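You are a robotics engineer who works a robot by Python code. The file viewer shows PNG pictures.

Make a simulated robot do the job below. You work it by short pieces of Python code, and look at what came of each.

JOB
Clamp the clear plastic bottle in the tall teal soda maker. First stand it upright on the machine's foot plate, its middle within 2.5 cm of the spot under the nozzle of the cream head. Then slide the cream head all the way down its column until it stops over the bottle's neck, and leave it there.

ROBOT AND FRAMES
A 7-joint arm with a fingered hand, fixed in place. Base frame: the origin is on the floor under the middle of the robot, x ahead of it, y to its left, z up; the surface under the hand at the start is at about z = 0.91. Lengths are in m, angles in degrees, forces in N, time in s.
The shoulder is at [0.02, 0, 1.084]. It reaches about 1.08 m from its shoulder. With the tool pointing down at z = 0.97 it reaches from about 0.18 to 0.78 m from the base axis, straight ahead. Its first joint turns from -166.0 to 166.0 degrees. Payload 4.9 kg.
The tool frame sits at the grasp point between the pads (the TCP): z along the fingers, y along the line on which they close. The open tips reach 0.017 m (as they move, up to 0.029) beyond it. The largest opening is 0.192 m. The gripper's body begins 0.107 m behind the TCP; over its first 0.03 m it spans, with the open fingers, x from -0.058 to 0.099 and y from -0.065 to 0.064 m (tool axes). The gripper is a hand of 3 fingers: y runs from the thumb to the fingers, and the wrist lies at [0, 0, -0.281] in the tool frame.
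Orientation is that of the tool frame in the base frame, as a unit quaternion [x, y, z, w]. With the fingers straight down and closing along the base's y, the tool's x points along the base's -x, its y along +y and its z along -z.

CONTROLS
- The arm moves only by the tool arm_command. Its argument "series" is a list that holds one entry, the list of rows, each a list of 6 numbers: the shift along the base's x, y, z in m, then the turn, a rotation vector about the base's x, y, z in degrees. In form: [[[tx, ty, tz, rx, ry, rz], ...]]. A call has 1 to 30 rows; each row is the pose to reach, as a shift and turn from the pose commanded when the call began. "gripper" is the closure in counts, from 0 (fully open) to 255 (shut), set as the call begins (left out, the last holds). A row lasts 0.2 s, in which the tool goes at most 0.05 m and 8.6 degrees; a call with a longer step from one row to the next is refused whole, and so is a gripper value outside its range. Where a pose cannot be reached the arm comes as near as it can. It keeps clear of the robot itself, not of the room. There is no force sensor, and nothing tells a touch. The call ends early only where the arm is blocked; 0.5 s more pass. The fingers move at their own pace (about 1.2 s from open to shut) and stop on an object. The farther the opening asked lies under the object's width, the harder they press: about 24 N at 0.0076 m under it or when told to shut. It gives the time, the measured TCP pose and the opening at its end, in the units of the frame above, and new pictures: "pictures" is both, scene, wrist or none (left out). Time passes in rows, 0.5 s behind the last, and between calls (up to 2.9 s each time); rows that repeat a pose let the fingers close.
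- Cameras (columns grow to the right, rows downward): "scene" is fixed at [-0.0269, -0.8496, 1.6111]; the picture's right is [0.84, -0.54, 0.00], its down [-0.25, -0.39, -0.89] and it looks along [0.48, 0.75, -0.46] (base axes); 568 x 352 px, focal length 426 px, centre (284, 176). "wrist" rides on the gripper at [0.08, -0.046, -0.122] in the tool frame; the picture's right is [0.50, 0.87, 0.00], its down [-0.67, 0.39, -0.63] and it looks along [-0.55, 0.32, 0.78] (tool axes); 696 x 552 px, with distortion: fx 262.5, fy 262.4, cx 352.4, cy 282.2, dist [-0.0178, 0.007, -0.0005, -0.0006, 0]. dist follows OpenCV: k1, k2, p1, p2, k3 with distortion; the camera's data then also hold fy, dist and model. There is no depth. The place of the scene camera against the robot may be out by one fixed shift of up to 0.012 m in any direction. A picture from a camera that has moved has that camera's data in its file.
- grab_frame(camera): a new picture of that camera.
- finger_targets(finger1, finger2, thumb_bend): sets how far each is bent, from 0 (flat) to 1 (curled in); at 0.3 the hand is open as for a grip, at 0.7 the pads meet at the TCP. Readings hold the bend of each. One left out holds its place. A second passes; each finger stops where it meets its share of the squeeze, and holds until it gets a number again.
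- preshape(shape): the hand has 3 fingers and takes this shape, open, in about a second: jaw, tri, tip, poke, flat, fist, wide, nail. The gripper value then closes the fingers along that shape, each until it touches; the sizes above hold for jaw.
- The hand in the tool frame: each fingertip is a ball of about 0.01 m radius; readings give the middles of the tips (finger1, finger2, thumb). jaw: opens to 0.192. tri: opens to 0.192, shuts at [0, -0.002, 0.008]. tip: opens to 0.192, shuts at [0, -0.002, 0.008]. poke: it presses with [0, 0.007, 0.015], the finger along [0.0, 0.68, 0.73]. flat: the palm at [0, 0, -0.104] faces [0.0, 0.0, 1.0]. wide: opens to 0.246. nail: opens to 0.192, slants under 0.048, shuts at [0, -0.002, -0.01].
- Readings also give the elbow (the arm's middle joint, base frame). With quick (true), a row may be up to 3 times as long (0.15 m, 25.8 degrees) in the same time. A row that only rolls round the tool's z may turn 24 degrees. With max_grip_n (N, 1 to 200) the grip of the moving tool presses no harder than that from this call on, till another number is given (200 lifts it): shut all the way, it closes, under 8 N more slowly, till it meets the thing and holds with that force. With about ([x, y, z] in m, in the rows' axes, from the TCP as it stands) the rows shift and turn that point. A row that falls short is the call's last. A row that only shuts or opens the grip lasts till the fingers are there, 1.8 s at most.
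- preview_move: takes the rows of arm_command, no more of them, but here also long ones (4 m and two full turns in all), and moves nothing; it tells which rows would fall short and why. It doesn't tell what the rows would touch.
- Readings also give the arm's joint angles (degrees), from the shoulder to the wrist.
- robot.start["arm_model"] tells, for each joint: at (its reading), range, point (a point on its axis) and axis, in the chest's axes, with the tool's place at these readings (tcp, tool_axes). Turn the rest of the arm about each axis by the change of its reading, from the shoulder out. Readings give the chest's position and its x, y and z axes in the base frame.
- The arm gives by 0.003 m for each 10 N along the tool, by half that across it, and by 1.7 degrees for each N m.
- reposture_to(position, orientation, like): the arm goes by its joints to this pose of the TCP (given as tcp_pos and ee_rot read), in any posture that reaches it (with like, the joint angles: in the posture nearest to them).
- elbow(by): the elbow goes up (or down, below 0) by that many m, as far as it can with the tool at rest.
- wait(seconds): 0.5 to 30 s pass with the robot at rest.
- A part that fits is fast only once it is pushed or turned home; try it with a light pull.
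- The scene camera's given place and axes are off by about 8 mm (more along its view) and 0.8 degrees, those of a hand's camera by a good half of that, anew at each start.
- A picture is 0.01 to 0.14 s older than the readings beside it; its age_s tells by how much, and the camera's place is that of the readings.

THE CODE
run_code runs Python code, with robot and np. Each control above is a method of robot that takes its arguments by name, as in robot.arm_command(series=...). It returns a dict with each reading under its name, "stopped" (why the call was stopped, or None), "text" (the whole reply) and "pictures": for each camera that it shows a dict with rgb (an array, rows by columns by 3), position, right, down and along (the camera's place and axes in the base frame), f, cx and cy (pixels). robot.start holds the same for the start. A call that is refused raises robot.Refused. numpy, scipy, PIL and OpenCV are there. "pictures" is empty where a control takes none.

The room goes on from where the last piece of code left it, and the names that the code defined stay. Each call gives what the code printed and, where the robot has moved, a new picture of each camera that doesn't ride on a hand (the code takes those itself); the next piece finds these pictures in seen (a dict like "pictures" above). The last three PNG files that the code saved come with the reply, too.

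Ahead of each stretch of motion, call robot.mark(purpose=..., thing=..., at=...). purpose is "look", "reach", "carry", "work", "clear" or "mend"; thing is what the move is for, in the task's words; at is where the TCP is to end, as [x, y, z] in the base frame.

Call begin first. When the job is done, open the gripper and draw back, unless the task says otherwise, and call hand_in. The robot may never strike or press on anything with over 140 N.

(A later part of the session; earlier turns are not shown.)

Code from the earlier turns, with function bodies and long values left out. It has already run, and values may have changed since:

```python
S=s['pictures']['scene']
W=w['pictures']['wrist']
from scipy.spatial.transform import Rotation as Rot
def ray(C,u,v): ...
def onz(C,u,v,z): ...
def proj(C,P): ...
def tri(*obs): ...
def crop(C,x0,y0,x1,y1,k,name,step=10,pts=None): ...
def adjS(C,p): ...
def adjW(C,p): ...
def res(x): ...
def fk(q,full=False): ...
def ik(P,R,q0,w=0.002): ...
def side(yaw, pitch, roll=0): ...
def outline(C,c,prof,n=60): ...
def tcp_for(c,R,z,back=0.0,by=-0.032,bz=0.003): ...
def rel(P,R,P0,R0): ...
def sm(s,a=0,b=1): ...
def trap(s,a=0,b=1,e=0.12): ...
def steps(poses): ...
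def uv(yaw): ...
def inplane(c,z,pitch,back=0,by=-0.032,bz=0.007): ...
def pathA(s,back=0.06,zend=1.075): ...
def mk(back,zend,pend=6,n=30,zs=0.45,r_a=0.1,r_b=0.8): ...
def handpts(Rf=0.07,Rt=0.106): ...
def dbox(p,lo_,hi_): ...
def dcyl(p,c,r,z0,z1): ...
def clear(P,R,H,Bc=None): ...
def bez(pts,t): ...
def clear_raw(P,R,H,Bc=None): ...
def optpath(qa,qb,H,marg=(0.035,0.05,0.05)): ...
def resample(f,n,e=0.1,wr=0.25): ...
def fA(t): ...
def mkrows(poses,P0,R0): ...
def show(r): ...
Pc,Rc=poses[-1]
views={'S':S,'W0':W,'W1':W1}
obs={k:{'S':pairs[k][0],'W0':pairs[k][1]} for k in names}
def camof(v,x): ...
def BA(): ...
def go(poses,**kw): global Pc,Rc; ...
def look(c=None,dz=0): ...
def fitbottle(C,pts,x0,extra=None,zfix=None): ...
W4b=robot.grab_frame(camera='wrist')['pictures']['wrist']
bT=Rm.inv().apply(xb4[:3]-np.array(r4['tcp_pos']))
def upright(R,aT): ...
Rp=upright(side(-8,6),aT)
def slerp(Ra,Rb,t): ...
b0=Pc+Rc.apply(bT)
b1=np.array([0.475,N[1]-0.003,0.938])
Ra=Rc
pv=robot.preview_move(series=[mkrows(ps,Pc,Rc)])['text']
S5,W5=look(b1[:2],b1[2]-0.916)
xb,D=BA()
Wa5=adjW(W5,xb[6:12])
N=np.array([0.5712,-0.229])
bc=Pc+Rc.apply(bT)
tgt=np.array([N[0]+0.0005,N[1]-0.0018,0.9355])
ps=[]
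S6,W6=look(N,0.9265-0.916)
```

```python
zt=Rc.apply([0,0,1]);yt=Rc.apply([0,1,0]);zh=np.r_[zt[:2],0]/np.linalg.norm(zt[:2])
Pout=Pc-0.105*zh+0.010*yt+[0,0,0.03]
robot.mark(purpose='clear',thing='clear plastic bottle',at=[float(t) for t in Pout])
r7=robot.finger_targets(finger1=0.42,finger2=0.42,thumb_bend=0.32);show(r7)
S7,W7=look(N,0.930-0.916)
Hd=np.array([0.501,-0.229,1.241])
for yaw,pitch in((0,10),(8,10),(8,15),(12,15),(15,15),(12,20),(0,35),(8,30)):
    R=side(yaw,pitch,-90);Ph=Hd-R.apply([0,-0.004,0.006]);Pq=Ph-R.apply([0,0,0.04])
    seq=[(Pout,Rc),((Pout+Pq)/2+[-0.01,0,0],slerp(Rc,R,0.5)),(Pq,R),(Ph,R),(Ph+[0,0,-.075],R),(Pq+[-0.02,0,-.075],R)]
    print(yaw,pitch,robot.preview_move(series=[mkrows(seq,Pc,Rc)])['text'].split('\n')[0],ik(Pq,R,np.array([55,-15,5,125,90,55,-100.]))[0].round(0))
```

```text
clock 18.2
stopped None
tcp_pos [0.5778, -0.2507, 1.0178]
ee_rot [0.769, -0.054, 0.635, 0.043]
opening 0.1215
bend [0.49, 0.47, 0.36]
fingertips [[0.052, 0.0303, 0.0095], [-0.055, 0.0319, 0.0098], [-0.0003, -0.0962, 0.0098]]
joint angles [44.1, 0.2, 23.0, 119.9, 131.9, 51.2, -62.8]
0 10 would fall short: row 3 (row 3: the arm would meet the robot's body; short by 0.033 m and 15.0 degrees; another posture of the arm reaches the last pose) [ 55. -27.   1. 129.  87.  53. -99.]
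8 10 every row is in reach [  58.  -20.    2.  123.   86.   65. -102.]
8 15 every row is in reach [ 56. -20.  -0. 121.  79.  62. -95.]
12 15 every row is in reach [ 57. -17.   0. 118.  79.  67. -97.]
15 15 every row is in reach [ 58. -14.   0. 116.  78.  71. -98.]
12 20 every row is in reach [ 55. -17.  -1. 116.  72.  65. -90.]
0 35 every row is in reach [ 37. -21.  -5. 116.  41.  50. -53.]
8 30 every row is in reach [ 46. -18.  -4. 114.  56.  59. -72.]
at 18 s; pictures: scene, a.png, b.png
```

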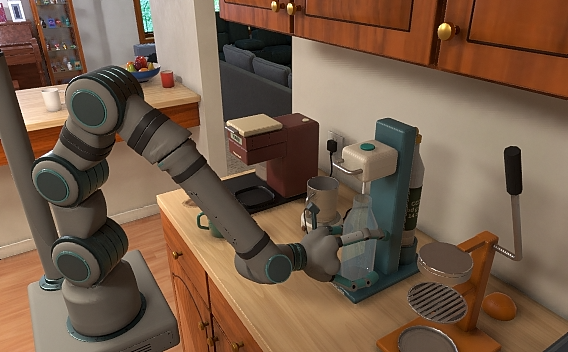

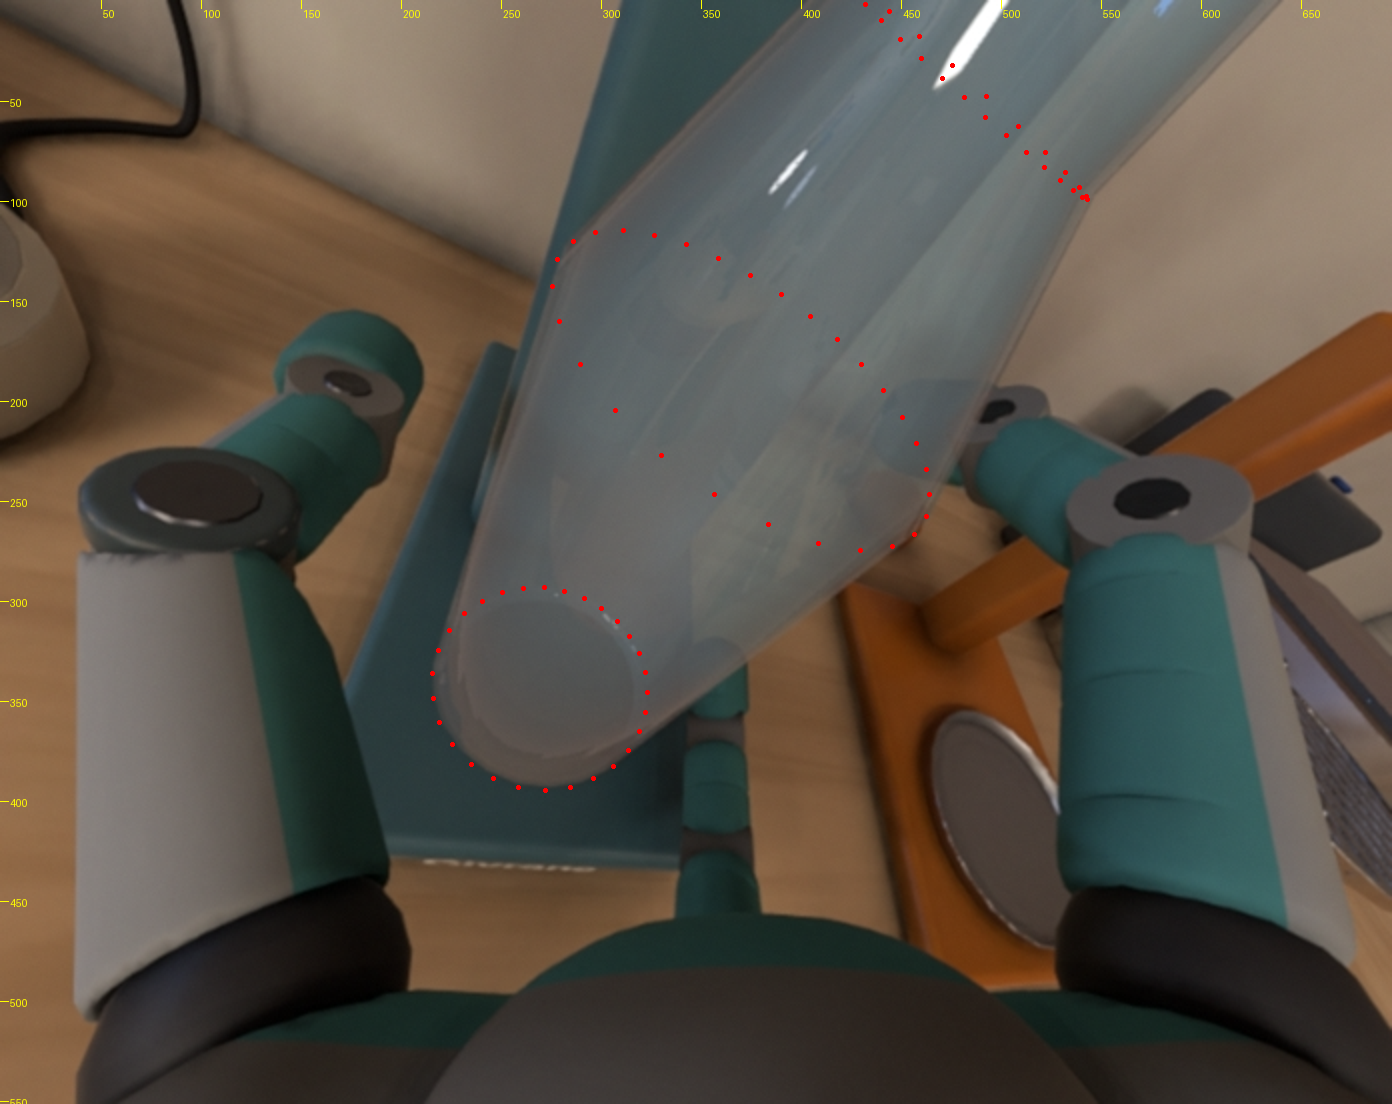

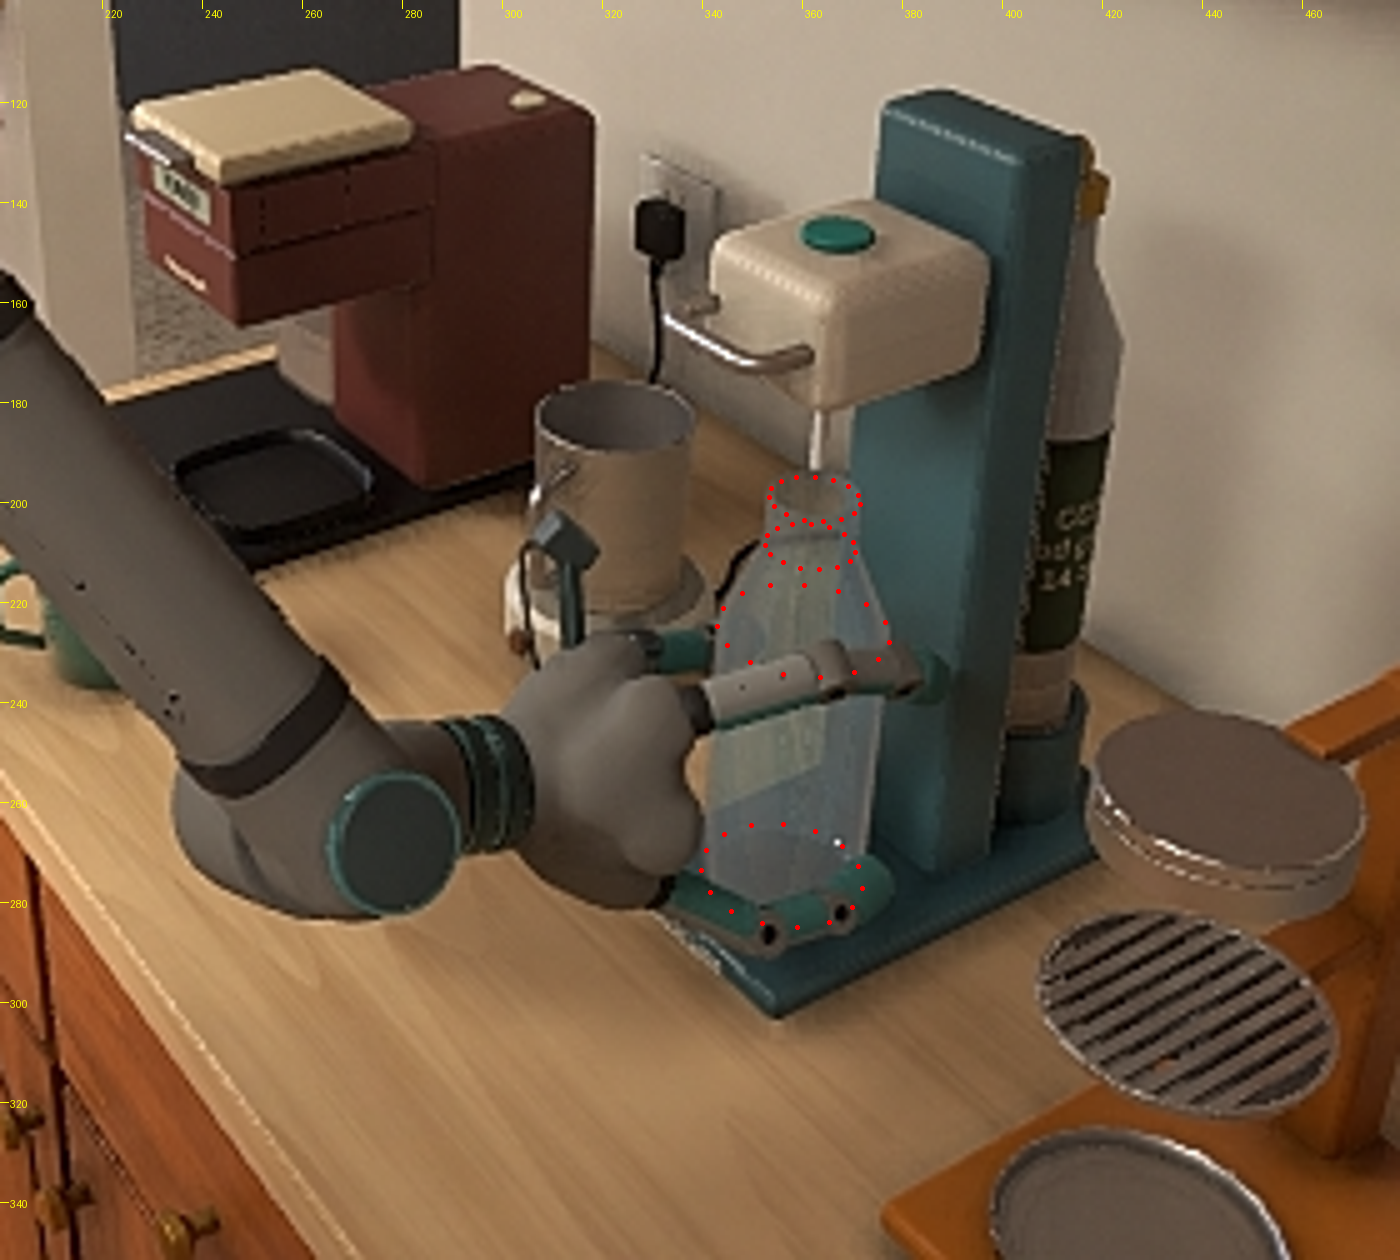

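```python
Rh=side(8,15,-90);Ph=Hd-Rh.apply([0,-0.004,0.006]);Pq=Ph-Rh.apply([0,0,0.045])
Pa=Pc.copy();Ra=Rc
Pout=Pa-0.105*zh+0.011*yt+[0,0,0.035]
ps1=[(bez([Pa,Pa+0.018*yt+[0,0,0.008],Pa-0.07*zh+0.010*yt+[0,0,0.008],Pout],float(trap(s_,0,1.0,0.25))),Ra) for s_ in np.linspace(0,1,9)[1:]]
ps2=[]
for s_ in np.linspace(0,1,15)[1:]:
    t=float(trap(s_,0,1,0.15));ps2.append((bez([Pout,Pout+[-0.025,0,0.06],Pq+[-0.02,0,-0.05],Pq],t),slerp(Ra,Rh,t)))
print(steps([(Pc,Rc)]+ps1+ps2))
for P,R in ps1: print(P,(dcyl(P+R.apply(np.array([[.058,.034,.009],[-.058,.034,.009],[0,-.1,.009]])),N,0.04,.9,1.14)-0.0125).round(3))
for i,(P,R) in enumerate(ps2):
    Hh=handpts(0.077,0.105) if i<5 else handpts(0.06,0.06)
    p=P+R.apply(Hh[:,:3]);print(P,(dcyl(p,N,0.04,.9,1.145)-Hh[:,3]).min().round(3),(dbox(p,[.496,-.265,1.235],[.53,-.19,1.247])-Hh[:,3]).min().round(3),(dbox(p,[.53,-.275,1.2],[.63,-.185,1.27])-Hh[:,3]).min().round(3))
pv=robot.preview_move(series=[mkrows(ps1+ps2+[(Ph,Rh),(Ph+[0,0,-.08],Rh)],Pc,Rc)])['text'];print(pv)
assert pv.startswith('every')
robot.mark(purpose='clear',thing='clear plastic bottle',at=[float(t) for t in Pout])
r8=go(ps1)
robot.mark(purpose='reach',thing='cream head',at=[float(t) for t in Ph])
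r9=go(ps2,gripper=150)
S9,W9=look(N,0.930-0.916)
```

```text
(np.float64(0.02417729772562396), np.float64(7.962652341211472))
[ 0.5769 -0.2541  1.0185] [0.013 0.006 0.026]
[ 0.5713 -0.2583  1.021 ] [0.015 0.01  0.02 ]
[ 0.5568 -0.2599  1.0242] [0.015 0.015 0.015]
[ 0.5369 -0.2584  1.0279] [0.016 0.023 0.017]
[ 0.5143 -0.255   1.0332] [0.023 0.035 0.027]
[ 0.4918 -0.2513  1.0411] [0.035 0.05  0.042]
[ 0.4766 -0.249   1.0493] [0.045 0.062 0.054]
[ 0.472  -0.2484  1.0525] [0.049 0.066 0.057]
[ 0.4706 -0.2484  1.0562] 0.04 0.099 0.073
[ 0.4663 -0.2482  1.0676] 0.038 0.085 0.06
[ 0.4608 -0.2475  1.0845] 0.037 0.065 0.045
[ 0.4559 -0.2464  1.1025] 0.043 0.045 0.035
[ 0.4517 -0.2451  1.1211] 0.055 0.027 0.032
[ 0.4483 -0.2436  1.14  ] 0.059 0.028 0.038
[ 0.4458 -0.2421  1.1591] 0.063 0.016 0.041
[ 0.4442 -0.2405  1.1779] 0.066 0.01 0.043
[ 0.4437 -0.239   1.1962] 0.067 0.011 0.045
[ 0.4443 -0.2377  1.2137] 0.068 0.013 0.046
[ 0.446  -0.2366  1.2302] 0.07 0.019 0.043
[ 0.4491 -0.2359  1.2452] 0.072 0.017 0.037
[ 0.4521 -0.2357  1.255 ] 0.075 0.023 0.032
[ 0.4532 -0.2357  1.2581] 0.075 0.025 0.031
every row is in reach
fingertips at the last pose, as now bent (base frame): [[0.506, -0.175, 1.194], [0.522, -0.281, 1.196], [0.48, -0.231, 1.072]]
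clock 20.1
stopped None
tcp_pos [0.4709, -0.2462, 1.0533]
ee_rot [0.769, -0.054, 0.635, 0.043]
opening 0.1425
bend [0.42, 0.42, 0.33]
fingertips [[0.0667, 0.0382, 0.008], [-0.0657, 0.0381, 0.0082], [-0.0005, -0.1043, 0.0084]]
joint angles [56.0, -14.5, 19.4, 133.5, 116.7, 54.8, -52.7]
err [-0.0011  0.0022  0.0008] [ 0.0429 -0.1665  0.0852]
clock 23.2
stopped None
tcp_pos [0.454, -0.2348, 1.2589]
ee_rot [0.519, 0.601, 0.459, 0.399]
opening 0.0805
bend [0.53, 0.53, 0.53]
fingertips [[0.0426, 0.0247, 0.0068], [-0.0432, 0.0245, 0.0081], [-0.0006, -0.0492, 0.0068]]
joint angles [56.4, -25.7, 9.4, 116.3, 78.0, 63.0, -93.9]
err [0.0008 0.0009 0.0008] [-0.1936  0.0771  0.2362]
at 23 s; pictures: scene, a.png, b.png
```

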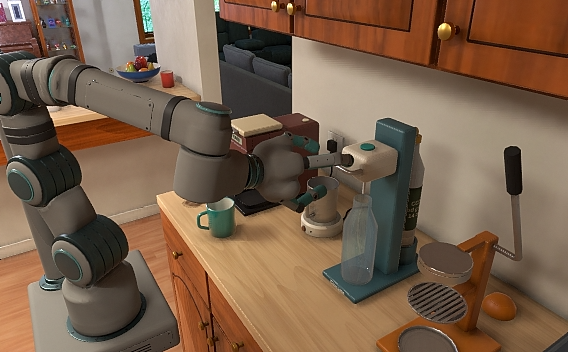

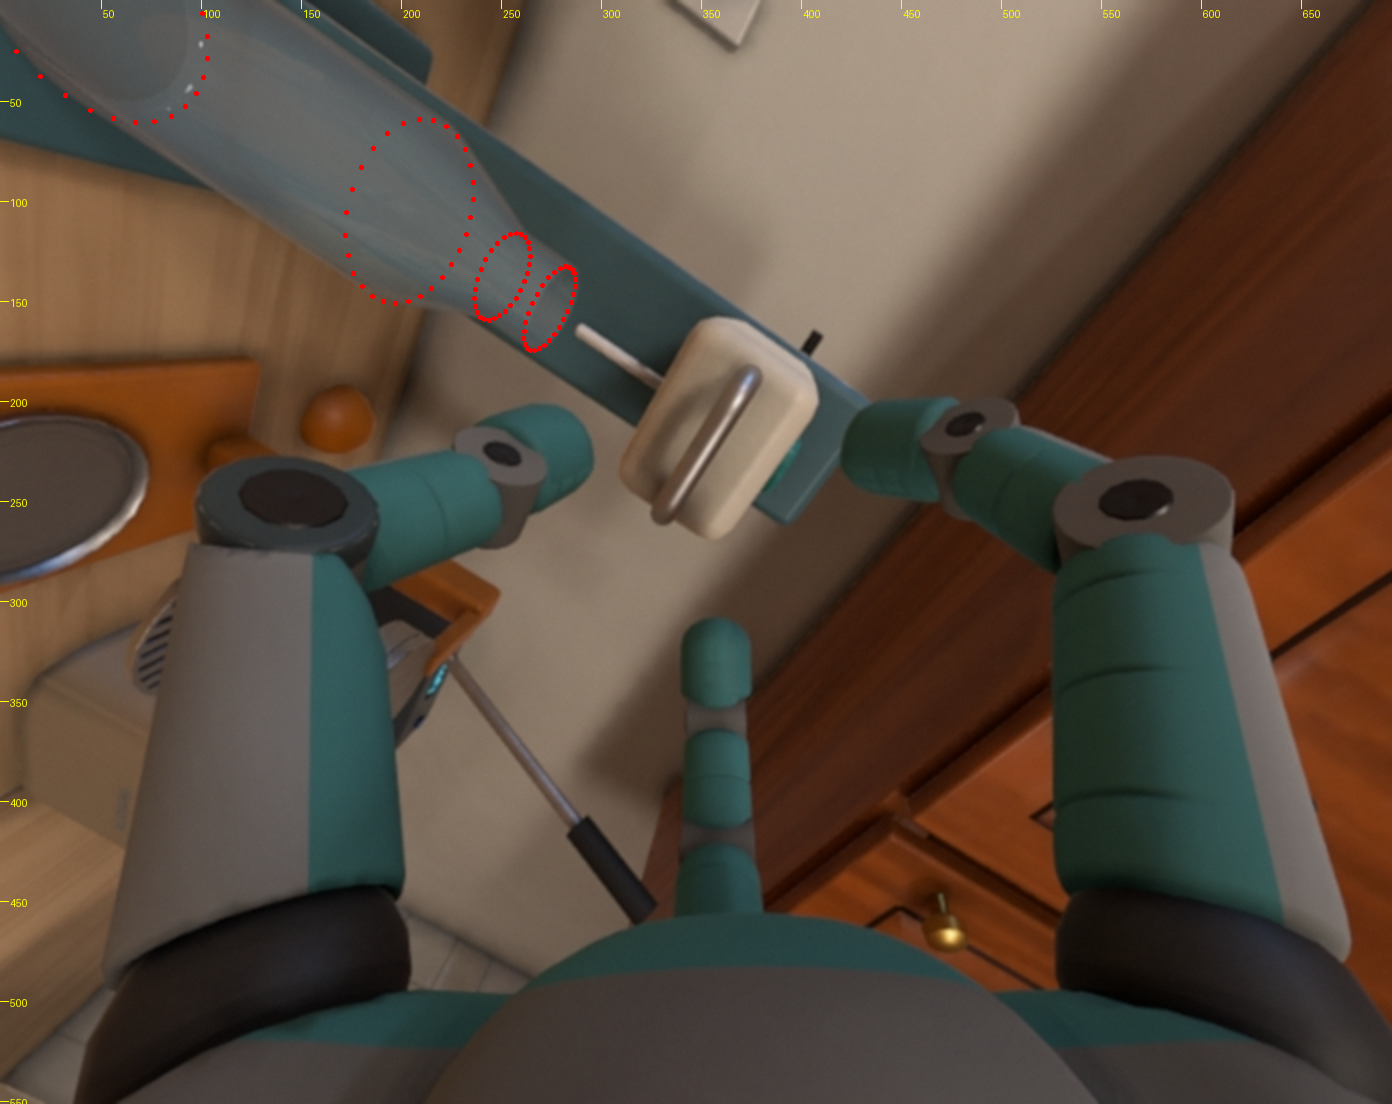

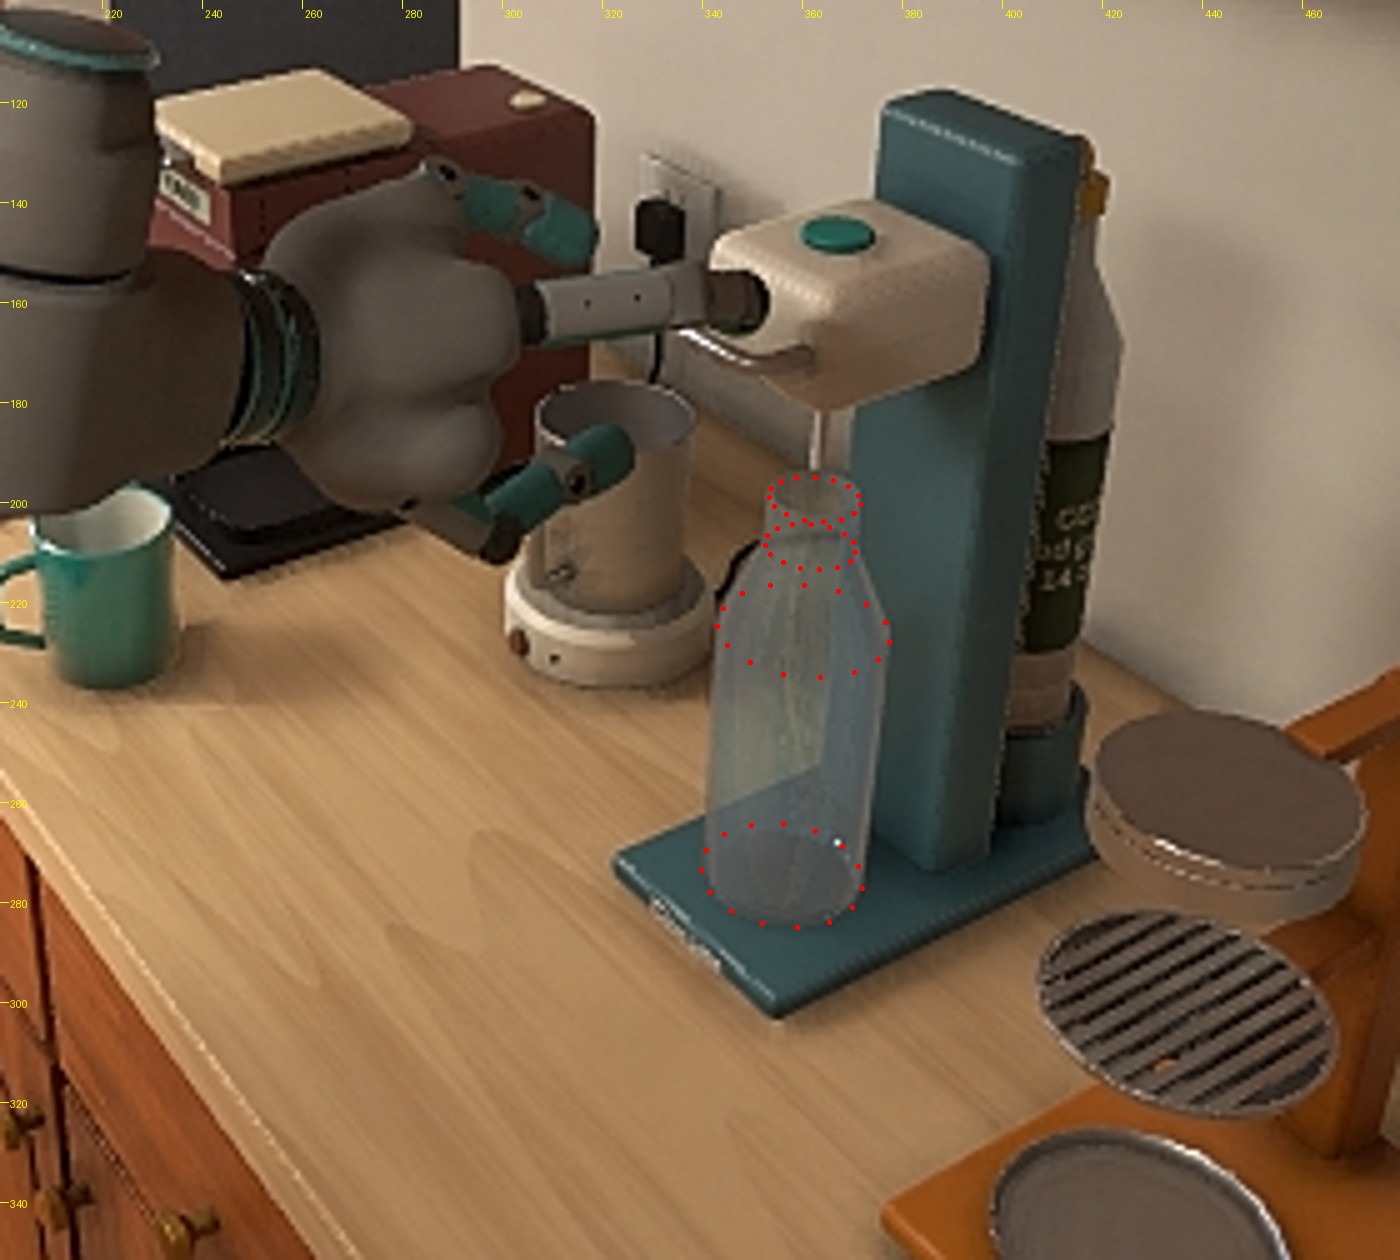

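```python
pS=xb[:6].copy();pW=xb[6:12].copy();Sa=adjS(S,pS);Wa9=adjW(W9,pW)
crop(W9,250,120,450,290,7,'a.png',step=10,pts=proj(Wa9,[D[k] for k in('handle mid','handle root -y','handle root +y','nozzle tip','button')]))
crop(W,180,330,300,400,10,'b.png',step=10)
print(tri((Wa9,353.5,222),(adjW(W,pW),286,241.5),(Sa,340.5,167.5)))
print('head bottom front',[ray(Wa9,330,192)[0]+ray(Wa9,330,192)[1]*(0.535-ray(Wa9,330,192)[0][0])/ray(Wa9,330,192)[1][0]])
for x_ in (0.56,0.6,0.65,0.7,0.74):
    o,d=ray(Wa9,406,171);P=o+d*(x_-o[0])/d[0];print(P,proj(adjW(W,pW),P),proj(Sa,P))
```

```text
(array([ 0.5033, -0.2263,  1.2402]), [0.0038, 0.0032, 0.0008])
head bottom front [array([ 0.535 , -0.2209,  1.2117])]
[ 0.56   -0.1756  1.2547] [[308.9951 304.5078]] [[346.3944 147.0986]]
[ 0.6    -0.1758  1.2561] [[295.9908 324.8983]] [[360.2525 142.8769]]
[ 0.65   -0.1761  1.2579] [[281.9051 346.9902]] [[376.8662 137.8157]]
[ 0.7    -0.1763  1.2596] [[269.7707 366.0249]] [[392.7415 132.9795]]
[ 0.74   -0.1765  1.261 ] [[261.2117 379.4517]] [[404.9425 129.2626]]
at 23 s; pictures: a.png, b.png
```

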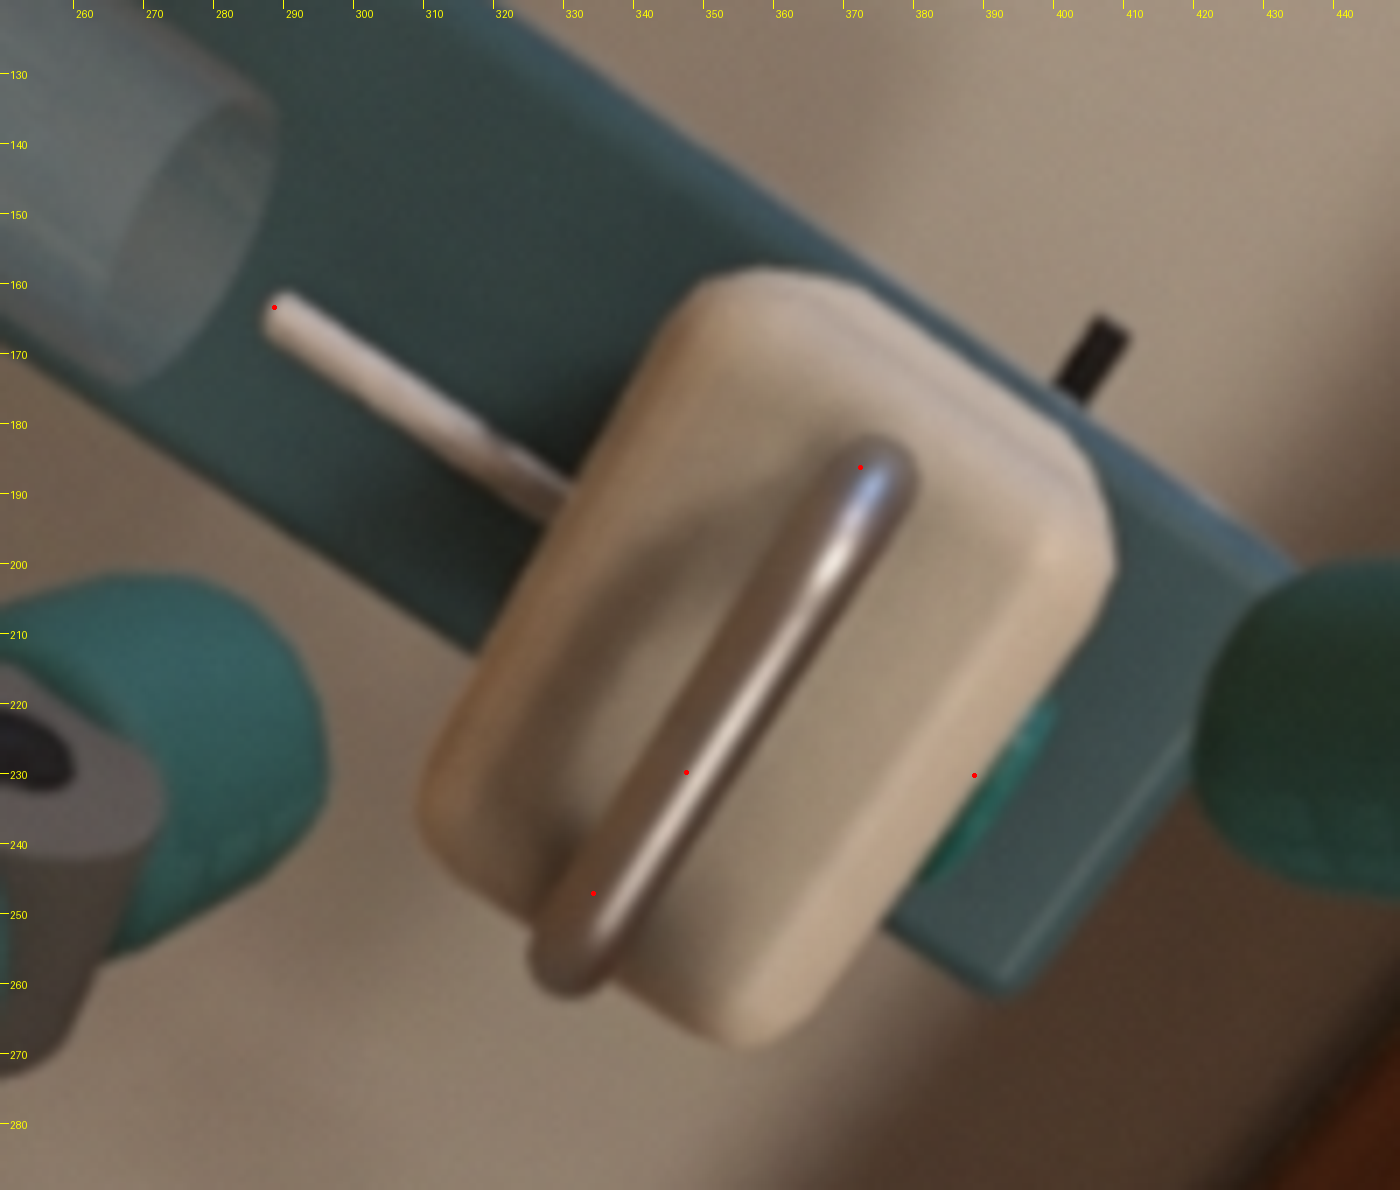

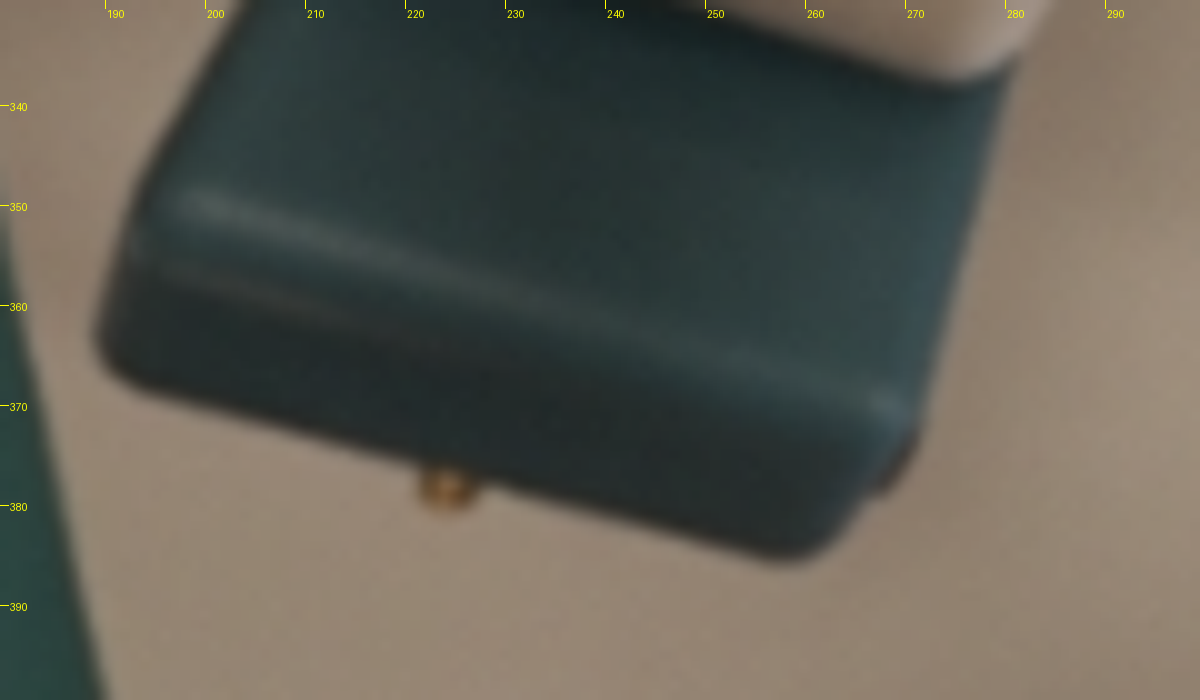

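```python
Hd=np.array([0.5013,-0.2295,1.2408])
Ph=Hd-Rh.apply([0,-0.004,0.001])-np.array([0.0005,0.001,0.0005])
Pa=Pc.copy()
robot.mark(purpose='reach',thing='cream head',at=[float(t) for t in Ph])
r10=go([(Pa+(Ph-Pa)*float(sm(s_)),Rh) for s_ in np.linspace(0,1,6)[1:]],gripper=175)
r11=go([(Ph,Rh)]*2,gripper=255)
S11,W11=look()
crop(S11,300,120,410,230,10,'b.png');crop(W11,200,110,500,370,4,'c.png',step=20)
```

```text
clock 24.7
stopped None
tcp_pos [0.5002, -0.2299, 1.2456]
ee_rot [0.519, 0.6, 0.46, 0.399]
opening 0.0598
bend [0.59, 0.59, 0.57]
fingertips [[0.031, 0.0184, 0.0073], [-0.0323, 0.0178, 0.0071], [0.0007, -0.0384, 0.0068]]
joint angles [49.7, -22.0, 10.8, 113.8, 80.2, 56.1, -95.2]
err [-0.0007  0.0006  0.0012] [-0.0723 -0.0283  0.2224]
clock 27.0
stopped None
tcp_pos [0.4999, -0.229, 1.2451]
ee_rot [0.52, 0.6, 0.46, 0.398]
opening 0.011
bend [0.68, 0.68, 0.66]
fingertips [[0.0091, 0.0062, 0.0098], [-0.0127, 0.0079, 0.0073], [0.0004, -0.0191, 0.0082]]
joint angles [49.7, -22.1, 10.7, 113.8, 80.2, 56.1, -95.2]
err [-0.001   0.0015  0.0007] [0.0331 0.0929 0.2064]
at 27 s; pictures: scene, a.png, b.png, c.png
```

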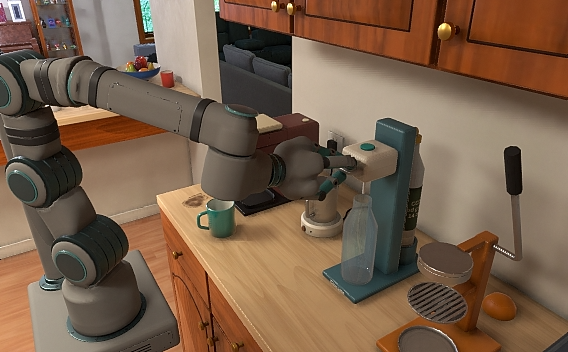

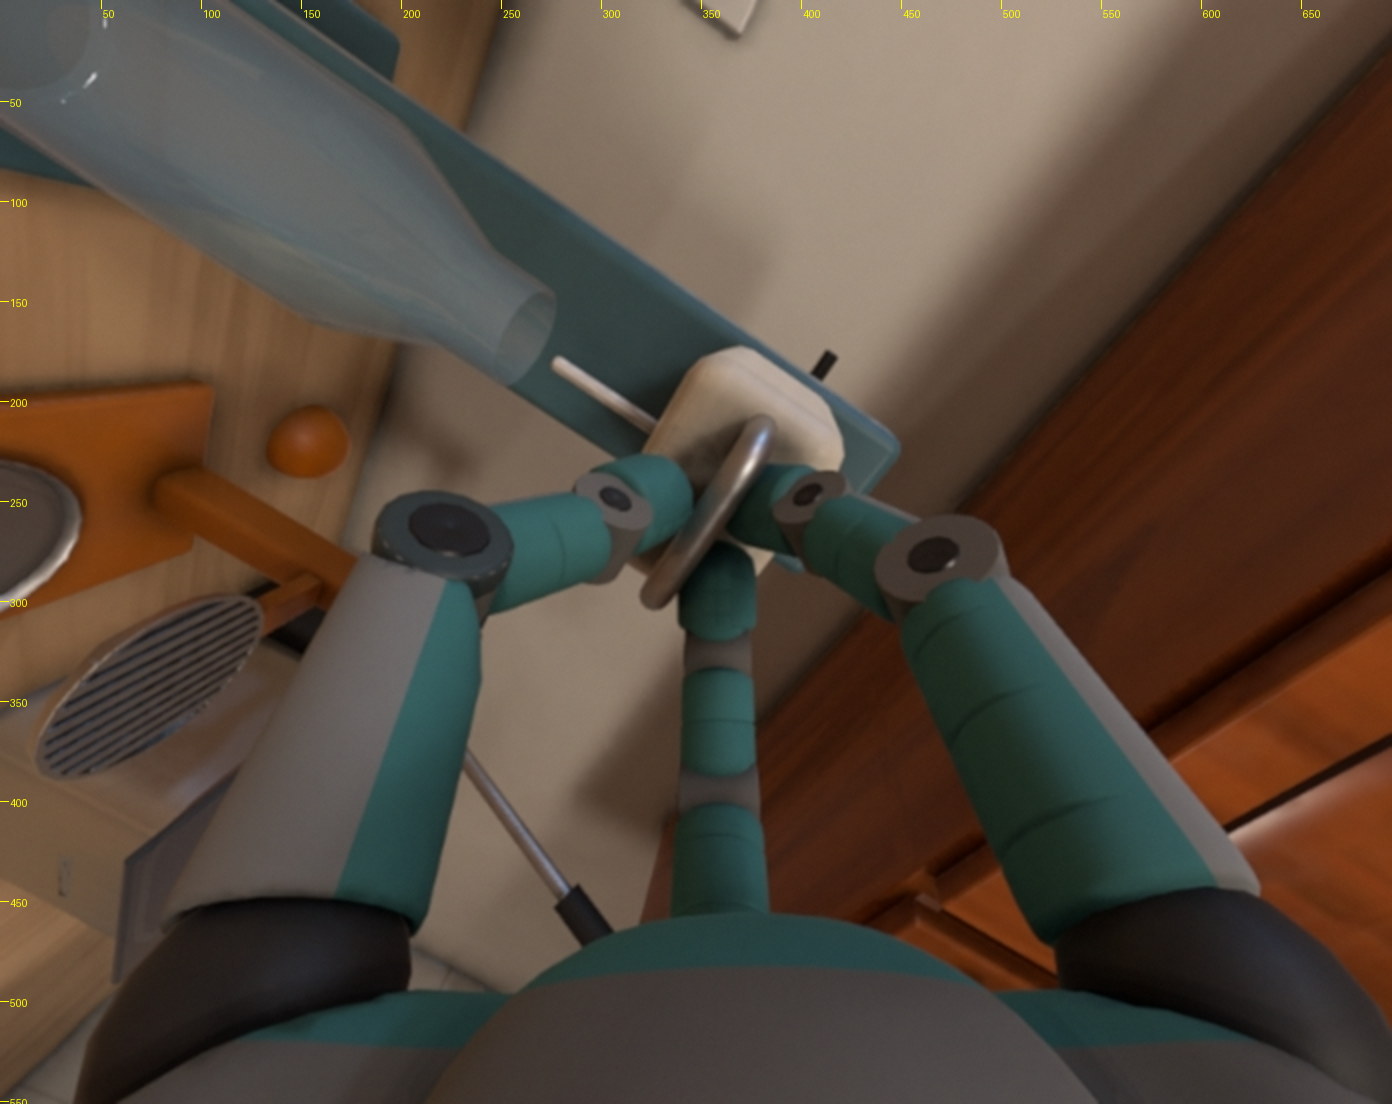

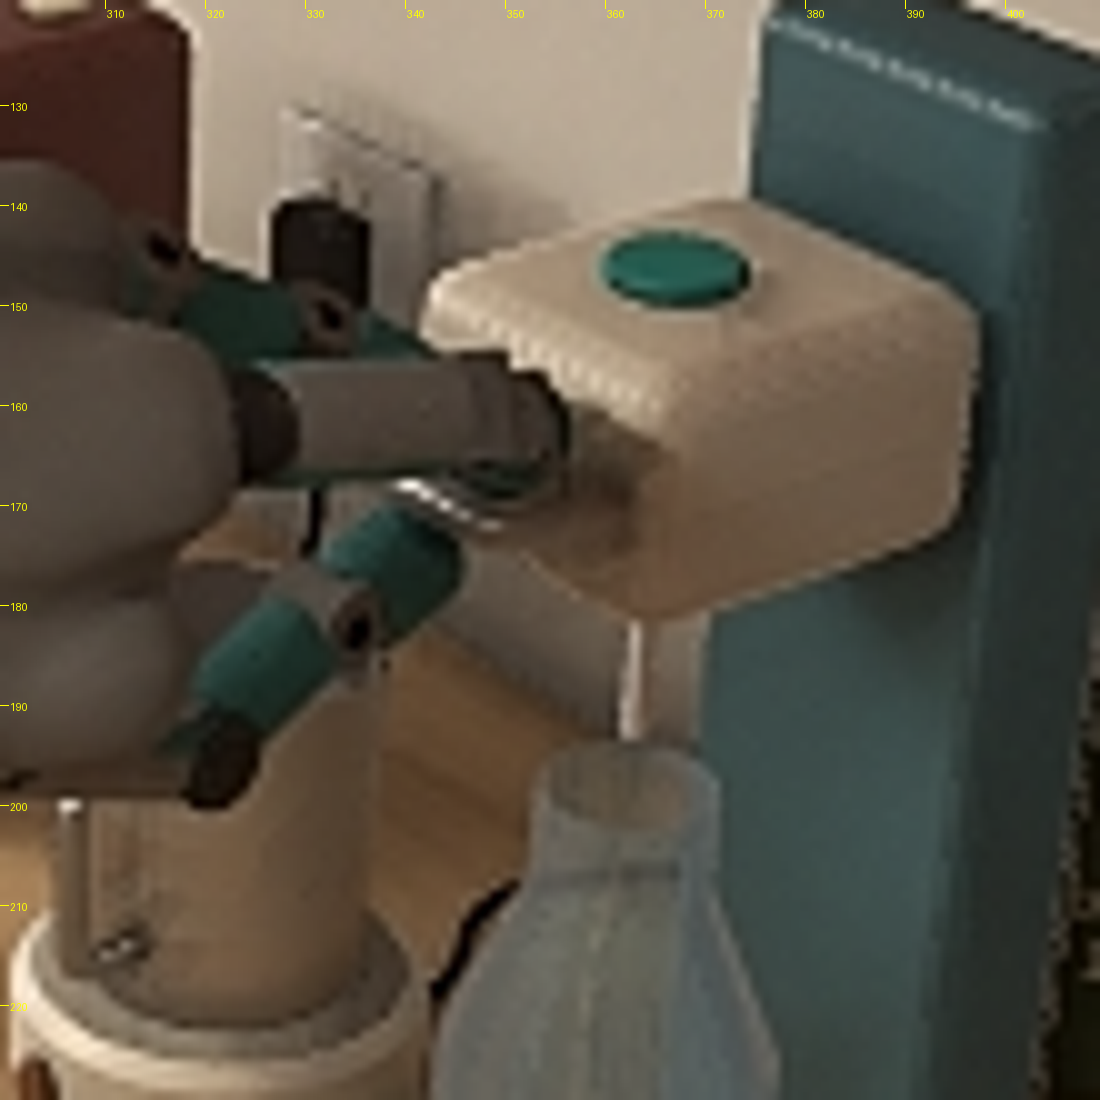

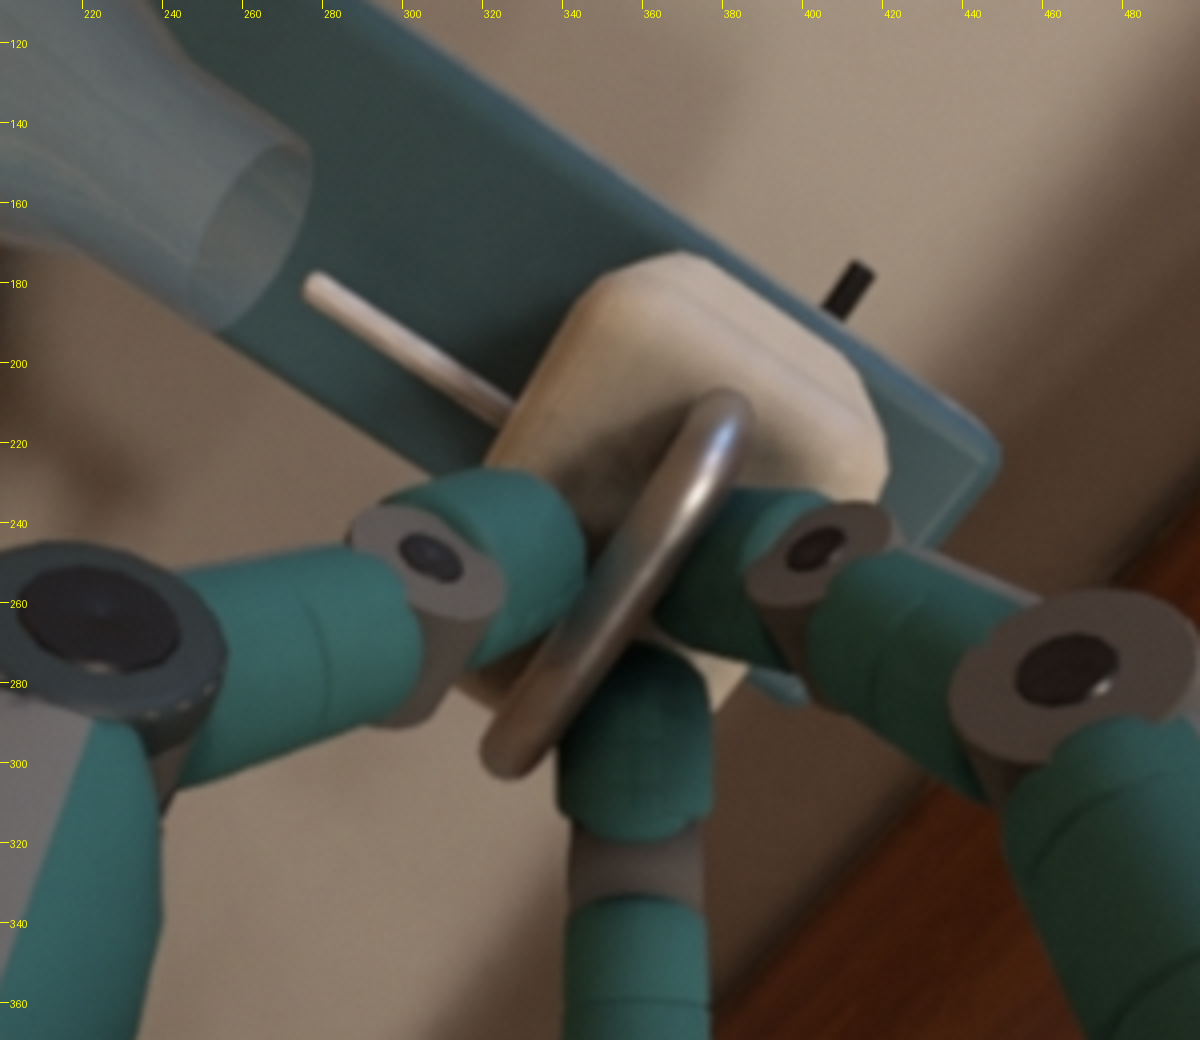

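```python
Ptop=Pc.copy()
robot.mark(purpose='work',thing='cream head',at=[float(t) for t in Ptop+[0,0,-0.065]])
r12=go([(Ptop+[0,0,-dz],Rh) for dz in(0.003,0.009,0.017,0.025,0.033,0.041,0.048)])
def look2():
    Sx,Wx=look();crop(Sx,300,120,420,250,9,'b.png');crop(Wx,200,110,500,370,4,'c.png',step=20);return Sx,Wx
S12,W12=look2()
```

```text
clock 28.9
stopped None
tcp_pos [0.5025, -0.2291, 1.1962]
ee_rot [0.519, 0.598, 0.461, 0.401]
opening 0.0116
bend [0.71, 0.71, 0.66]
fingertips [[0.0061, 0.0057, 0.0064], [-0.0083, 0.0055, 0.0046], [-0.0005, -0.0157, 0.006]]
joint angles [50.4, -20.9, 14.4, 116.0, 84.8, 55.8, -103.7]
err [ 0.0016  0.0014 -0.0002] [-0.0177 -0.3167  0.0436]
at 29 s; pictures: scene, a.png, b.png, c.png
```

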